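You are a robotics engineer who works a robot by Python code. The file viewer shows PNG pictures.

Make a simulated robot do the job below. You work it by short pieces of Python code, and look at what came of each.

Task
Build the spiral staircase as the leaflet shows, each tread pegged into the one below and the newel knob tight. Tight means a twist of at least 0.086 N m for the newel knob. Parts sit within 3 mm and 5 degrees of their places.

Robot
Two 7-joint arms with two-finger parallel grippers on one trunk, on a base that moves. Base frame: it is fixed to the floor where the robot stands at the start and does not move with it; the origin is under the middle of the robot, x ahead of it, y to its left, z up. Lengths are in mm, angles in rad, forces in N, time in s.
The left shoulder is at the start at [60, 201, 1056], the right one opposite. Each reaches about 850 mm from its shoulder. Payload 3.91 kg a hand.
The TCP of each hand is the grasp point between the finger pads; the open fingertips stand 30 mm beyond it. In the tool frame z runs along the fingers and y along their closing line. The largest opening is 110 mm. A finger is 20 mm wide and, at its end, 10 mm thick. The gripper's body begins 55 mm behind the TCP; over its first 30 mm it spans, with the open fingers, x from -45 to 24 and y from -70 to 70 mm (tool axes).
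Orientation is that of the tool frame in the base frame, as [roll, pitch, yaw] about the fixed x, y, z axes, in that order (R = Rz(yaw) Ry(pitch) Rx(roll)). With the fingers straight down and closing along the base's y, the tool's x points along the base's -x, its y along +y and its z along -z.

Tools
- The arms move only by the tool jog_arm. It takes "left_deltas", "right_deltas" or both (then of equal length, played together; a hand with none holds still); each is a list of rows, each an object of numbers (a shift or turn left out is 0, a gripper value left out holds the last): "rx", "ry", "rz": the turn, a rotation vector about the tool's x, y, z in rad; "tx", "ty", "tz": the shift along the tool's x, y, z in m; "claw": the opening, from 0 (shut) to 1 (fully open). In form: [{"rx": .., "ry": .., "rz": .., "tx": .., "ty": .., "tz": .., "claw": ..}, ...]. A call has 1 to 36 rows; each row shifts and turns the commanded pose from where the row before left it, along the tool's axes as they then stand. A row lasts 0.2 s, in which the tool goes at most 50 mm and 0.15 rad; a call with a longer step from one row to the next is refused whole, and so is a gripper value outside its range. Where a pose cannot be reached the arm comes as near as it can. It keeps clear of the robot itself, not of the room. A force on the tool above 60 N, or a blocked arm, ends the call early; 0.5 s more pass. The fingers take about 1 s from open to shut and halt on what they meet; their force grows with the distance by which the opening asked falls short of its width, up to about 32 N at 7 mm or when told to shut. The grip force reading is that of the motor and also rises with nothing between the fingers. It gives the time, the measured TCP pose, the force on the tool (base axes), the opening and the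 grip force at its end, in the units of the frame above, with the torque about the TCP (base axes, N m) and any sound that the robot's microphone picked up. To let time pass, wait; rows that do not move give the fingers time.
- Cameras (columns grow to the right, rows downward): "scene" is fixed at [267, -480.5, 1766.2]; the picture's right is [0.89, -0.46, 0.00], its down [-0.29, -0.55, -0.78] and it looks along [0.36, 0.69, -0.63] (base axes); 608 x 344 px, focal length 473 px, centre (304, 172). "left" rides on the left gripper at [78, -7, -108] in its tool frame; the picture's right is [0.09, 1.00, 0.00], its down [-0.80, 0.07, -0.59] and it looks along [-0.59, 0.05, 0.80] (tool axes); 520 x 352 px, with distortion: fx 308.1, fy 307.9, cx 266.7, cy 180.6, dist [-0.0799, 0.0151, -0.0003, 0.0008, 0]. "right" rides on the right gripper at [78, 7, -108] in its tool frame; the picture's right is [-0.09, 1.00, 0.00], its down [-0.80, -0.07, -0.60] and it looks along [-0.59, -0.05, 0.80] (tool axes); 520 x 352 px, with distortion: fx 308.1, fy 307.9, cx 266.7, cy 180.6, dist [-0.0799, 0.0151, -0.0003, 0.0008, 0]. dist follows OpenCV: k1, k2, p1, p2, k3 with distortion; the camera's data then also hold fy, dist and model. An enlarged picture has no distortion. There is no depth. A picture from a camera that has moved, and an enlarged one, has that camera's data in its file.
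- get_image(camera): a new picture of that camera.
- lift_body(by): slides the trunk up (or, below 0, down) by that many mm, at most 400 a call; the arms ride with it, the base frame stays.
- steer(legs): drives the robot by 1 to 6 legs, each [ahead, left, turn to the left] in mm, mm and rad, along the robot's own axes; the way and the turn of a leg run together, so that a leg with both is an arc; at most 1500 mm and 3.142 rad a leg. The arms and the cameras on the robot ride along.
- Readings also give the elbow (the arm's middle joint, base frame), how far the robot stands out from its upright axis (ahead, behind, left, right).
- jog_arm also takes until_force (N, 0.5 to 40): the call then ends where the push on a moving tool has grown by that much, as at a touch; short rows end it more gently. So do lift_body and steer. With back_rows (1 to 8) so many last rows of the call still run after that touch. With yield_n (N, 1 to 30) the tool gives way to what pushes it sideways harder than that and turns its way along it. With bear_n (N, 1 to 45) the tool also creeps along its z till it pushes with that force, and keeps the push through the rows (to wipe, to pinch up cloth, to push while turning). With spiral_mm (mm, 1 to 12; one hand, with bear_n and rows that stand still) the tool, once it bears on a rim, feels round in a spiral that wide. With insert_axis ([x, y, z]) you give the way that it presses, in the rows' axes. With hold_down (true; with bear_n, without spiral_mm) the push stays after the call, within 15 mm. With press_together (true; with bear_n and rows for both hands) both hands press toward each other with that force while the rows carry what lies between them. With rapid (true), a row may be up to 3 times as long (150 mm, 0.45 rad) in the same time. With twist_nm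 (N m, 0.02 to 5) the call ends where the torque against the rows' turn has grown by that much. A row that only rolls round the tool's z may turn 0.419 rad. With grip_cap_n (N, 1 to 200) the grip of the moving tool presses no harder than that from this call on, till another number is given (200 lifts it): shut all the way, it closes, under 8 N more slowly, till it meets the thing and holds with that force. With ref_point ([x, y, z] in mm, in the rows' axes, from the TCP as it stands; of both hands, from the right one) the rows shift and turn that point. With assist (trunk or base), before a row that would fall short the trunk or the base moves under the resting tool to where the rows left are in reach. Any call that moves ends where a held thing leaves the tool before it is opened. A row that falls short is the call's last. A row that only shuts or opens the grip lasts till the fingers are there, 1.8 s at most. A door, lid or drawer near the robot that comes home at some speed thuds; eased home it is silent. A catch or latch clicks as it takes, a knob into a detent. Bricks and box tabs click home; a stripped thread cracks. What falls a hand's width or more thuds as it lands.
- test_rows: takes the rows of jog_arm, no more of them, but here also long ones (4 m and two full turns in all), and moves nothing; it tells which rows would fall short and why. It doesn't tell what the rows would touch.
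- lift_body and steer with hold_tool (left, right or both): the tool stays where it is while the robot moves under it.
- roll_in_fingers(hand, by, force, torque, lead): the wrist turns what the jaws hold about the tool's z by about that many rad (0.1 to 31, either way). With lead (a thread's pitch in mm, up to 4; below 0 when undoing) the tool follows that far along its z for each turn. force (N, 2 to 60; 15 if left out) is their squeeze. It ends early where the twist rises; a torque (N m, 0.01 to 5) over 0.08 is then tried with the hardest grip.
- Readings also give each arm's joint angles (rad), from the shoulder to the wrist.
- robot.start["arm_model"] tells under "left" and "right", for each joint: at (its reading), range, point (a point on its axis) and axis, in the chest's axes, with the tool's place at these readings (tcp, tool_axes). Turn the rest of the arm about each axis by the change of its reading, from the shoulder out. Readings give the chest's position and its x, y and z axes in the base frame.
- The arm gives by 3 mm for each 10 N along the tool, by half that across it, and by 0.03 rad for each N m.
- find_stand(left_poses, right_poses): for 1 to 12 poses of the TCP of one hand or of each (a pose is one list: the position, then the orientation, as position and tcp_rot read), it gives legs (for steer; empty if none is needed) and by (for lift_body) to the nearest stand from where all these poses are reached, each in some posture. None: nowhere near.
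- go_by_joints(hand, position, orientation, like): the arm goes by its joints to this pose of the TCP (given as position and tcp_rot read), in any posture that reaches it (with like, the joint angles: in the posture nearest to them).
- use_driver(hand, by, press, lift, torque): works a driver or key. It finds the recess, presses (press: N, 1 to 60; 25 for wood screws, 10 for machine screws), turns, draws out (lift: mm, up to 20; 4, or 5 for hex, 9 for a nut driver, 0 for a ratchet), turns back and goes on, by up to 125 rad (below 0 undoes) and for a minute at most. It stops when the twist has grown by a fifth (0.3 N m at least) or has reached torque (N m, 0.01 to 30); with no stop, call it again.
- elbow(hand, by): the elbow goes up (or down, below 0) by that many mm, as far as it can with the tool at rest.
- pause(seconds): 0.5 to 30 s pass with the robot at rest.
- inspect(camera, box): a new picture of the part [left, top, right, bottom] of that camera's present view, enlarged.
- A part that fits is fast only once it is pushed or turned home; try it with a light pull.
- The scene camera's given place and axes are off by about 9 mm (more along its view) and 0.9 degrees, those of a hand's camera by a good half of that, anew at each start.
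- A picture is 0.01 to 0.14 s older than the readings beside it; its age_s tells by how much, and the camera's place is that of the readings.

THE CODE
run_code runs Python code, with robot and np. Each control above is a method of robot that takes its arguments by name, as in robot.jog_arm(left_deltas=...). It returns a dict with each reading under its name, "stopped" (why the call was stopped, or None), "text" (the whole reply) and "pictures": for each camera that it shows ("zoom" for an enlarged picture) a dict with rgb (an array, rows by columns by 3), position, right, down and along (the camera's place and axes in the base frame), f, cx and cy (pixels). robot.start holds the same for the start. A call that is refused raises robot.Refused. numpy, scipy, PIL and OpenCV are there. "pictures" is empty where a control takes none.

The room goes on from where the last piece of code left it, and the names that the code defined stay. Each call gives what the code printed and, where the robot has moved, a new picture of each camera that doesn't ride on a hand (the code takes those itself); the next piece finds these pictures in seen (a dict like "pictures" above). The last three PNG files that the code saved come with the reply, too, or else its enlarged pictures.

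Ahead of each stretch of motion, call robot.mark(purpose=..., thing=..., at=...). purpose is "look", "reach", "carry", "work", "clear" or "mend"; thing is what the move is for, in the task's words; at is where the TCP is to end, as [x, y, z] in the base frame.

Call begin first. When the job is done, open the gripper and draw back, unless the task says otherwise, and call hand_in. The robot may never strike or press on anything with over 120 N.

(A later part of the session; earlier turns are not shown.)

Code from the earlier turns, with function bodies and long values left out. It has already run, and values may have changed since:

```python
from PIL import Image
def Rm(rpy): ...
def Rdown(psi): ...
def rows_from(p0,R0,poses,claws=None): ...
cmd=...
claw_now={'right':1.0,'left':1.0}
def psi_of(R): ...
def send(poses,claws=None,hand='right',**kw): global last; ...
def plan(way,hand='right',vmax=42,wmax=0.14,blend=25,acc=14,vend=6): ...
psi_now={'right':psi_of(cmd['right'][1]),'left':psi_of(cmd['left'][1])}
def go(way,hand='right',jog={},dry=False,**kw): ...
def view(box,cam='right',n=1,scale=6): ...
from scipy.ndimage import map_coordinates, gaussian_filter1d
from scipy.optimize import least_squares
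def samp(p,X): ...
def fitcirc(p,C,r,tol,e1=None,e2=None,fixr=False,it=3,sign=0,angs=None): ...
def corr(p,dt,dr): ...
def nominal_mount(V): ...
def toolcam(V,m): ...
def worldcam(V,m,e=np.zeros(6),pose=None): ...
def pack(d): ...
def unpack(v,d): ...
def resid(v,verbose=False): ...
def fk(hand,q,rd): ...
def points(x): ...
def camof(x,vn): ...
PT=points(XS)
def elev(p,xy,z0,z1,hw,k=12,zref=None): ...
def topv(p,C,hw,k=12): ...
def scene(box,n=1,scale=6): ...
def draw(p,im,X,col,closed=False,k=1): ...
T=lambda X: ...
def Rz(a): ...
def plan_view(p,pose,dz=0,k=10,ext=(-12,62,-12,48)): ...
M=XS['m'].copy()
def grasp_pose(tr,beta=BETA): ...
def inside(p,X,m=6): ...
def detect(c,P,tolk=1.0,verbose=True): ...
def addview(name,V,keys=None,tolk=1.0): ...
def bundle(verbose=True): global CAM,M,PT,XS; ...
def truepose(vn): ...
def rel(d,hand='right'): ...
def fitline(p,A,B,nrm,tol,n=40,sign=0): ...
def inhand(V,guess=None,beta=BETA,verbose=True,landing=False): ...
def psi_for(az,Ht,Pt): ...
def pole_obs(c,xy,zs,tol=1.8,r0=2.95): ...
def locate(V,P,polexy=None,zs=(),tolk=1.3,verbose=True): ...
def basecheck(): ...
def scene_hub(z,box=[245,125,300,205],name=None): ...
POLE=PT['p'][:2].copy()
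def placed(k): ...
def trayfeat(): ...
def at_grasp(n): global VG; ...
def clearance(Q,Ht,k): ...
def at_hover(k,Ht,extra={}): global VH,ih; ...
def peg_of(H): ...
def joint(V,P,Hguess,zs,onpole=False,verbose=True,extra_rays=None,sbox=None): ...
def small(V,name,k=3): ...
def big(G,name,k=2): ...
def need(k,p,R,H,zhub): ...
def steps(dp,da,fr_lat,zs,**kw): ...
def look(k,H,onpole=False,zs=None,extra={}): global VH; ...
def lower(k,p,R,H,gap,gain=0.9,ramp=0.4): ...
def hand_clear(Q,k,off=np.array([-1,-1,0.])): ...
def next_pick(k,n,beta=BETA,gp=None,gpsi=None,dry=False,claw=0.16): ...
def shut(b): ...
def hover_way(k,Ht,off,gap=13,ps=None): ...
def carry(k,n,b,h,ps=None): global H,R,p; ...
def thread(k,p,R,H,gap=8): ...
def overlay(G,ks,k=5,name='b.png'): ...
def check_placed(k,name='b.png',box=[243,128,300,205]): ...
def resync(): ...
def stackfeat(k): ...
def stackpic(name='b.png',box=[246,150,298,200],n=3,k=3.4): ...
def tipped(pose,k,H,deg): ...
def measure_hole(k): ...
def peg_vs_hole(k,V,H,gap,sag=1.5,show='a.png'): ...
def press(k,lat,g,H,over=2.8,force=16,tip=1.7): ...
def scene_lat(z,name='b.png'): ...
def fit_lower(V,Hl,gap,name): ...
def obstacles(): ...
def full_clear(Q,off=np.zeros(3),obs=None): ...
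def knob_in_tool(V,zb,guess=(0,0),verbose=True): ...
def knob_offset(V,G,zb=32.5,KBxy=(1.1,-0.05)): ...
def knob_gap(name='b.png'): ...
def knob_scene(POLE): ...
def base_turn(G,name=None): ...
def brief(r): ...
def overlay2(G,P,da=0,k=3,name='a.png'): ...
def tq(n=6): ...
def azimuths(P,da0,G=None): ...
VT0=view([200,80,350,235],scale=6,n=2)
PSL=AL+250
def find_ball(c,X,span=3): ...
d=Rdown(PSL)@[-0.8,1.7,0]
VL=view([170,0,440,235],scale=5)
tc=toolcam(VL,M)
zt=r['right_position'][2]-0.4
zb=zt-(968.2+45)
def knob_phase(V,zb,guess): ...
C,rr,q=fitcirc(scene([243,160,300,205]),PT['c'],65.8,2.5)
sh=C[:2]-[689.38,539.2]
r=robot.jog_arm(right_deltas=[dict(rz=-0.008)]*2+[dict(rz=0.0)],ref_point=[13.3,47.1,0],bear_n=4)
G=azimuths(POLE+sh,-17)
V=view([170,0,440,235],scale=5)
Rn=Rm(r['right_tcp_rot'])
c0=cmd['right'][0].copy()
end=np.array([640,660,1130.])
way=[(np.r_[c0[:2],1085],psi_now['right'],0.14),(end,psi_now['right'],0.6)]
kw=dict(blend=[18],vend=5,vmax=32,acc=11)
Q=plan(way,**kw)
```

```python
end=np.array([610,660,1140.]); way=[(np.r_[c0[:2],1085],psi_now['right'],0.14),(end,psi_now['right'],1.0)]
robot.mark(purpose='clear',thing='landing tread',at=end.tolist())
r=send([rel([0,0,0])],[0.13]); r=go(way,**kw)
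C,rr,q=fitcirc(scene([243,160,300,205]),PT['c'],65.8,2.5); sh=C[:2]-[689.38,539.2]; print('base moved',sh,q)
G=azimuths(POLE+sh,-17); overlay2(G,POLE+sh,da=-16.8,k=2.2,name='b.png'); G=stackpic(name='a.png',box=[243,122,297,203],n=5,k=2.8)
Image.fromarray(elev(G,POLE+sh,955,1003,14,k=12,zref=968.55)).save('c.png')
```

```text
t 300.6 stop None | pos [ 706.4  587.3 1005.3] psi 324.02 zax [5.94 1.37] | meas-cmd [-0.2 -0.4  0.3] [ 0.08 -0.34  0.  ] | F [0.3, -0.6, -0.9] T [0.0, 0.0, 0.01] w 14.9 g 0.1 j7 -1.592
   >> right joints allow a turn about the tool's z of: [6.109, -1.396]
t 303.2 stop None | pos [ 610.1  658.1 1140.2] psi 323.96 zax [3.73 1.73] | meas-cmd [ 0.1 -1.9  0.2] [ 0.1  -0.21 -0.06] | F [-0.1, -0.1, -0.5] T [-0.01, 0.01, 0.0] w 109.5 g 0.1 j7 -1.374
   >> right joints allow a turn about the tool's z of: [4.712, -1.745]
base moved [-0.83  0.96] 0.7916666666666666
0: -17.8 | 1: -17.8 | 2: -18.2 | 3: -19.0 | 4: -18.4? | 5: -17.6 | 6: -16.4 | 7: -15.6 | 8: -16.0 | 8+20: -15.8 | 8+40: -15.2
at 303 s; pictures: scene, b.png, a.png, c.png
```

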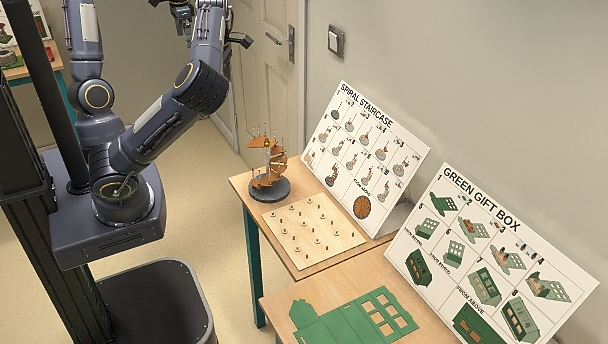

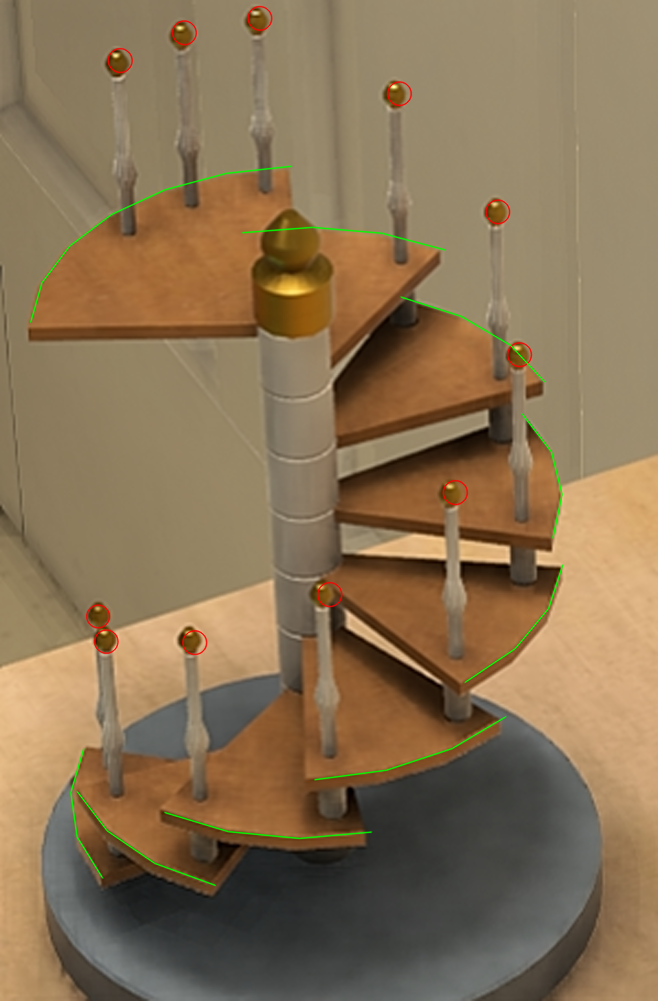

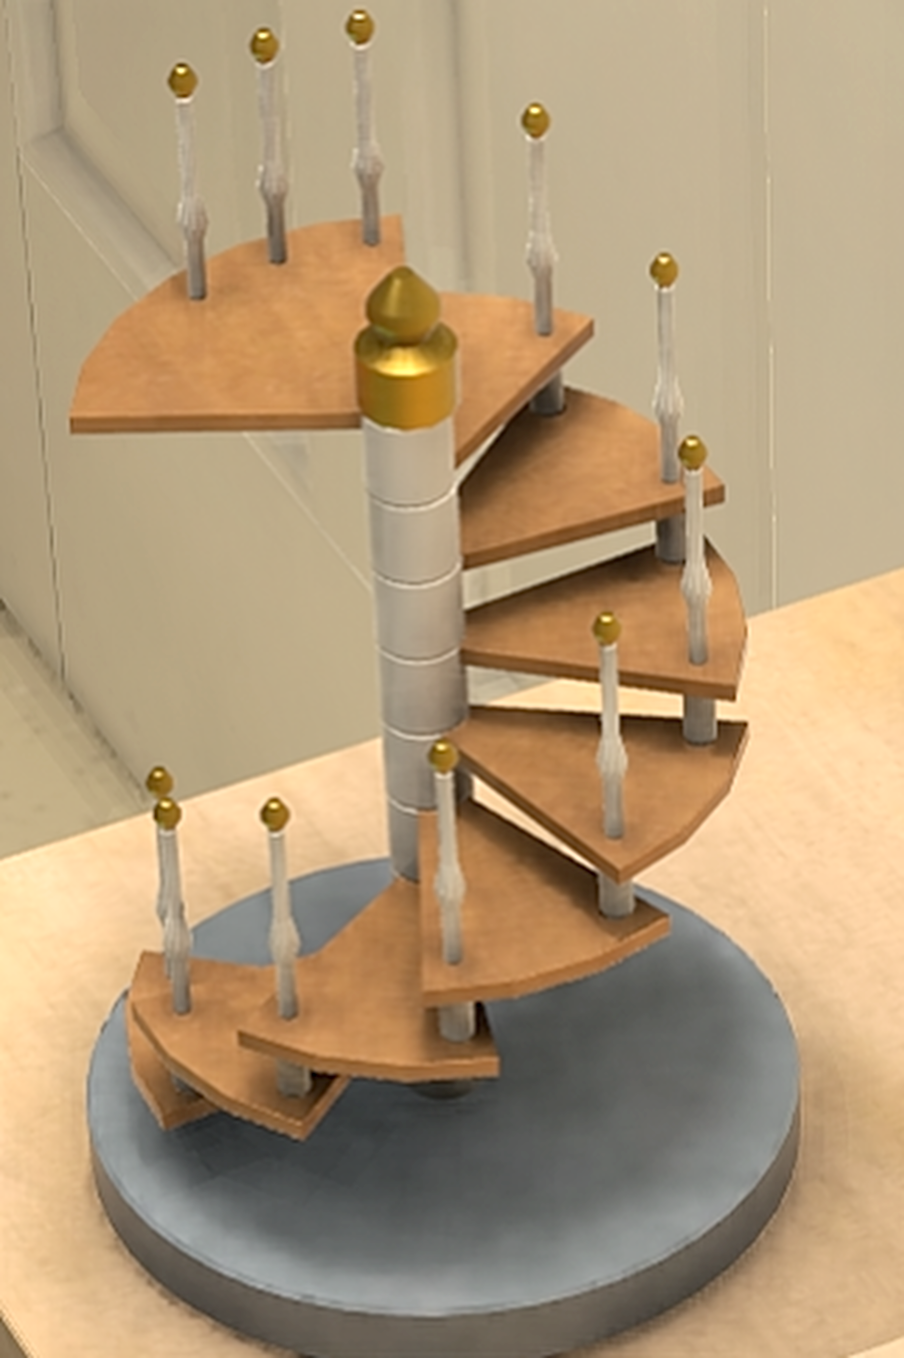

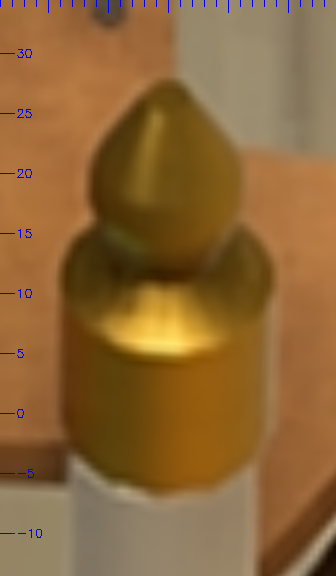

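```python
r = robot.get_image(camera="scene")
from PIL import Image
p = r["pictures"]["scene"]
Image.fromarray(p["rgb"]).resize((1216,688), Image.LANCZOS).save("final_scene.png")
print(r["text"][:800])
```

```text
taken
at 303 s; pictures: final_scene.png
```

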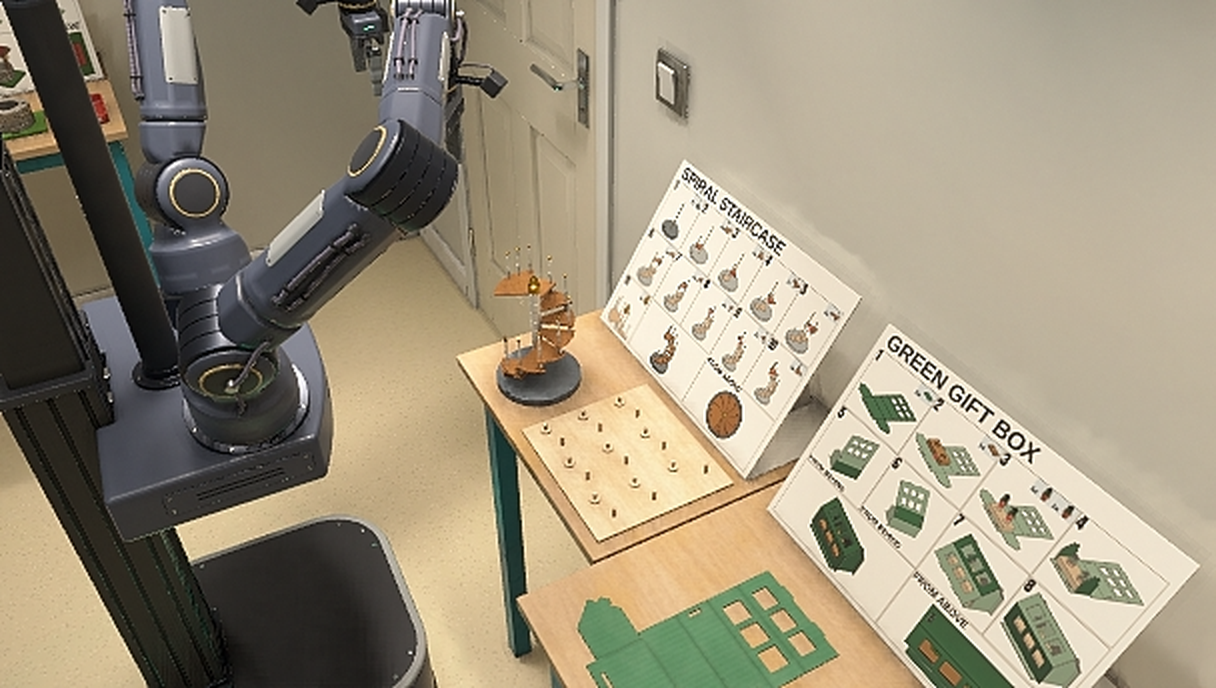

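Request:
hand_in()

```text
Handed in.
```

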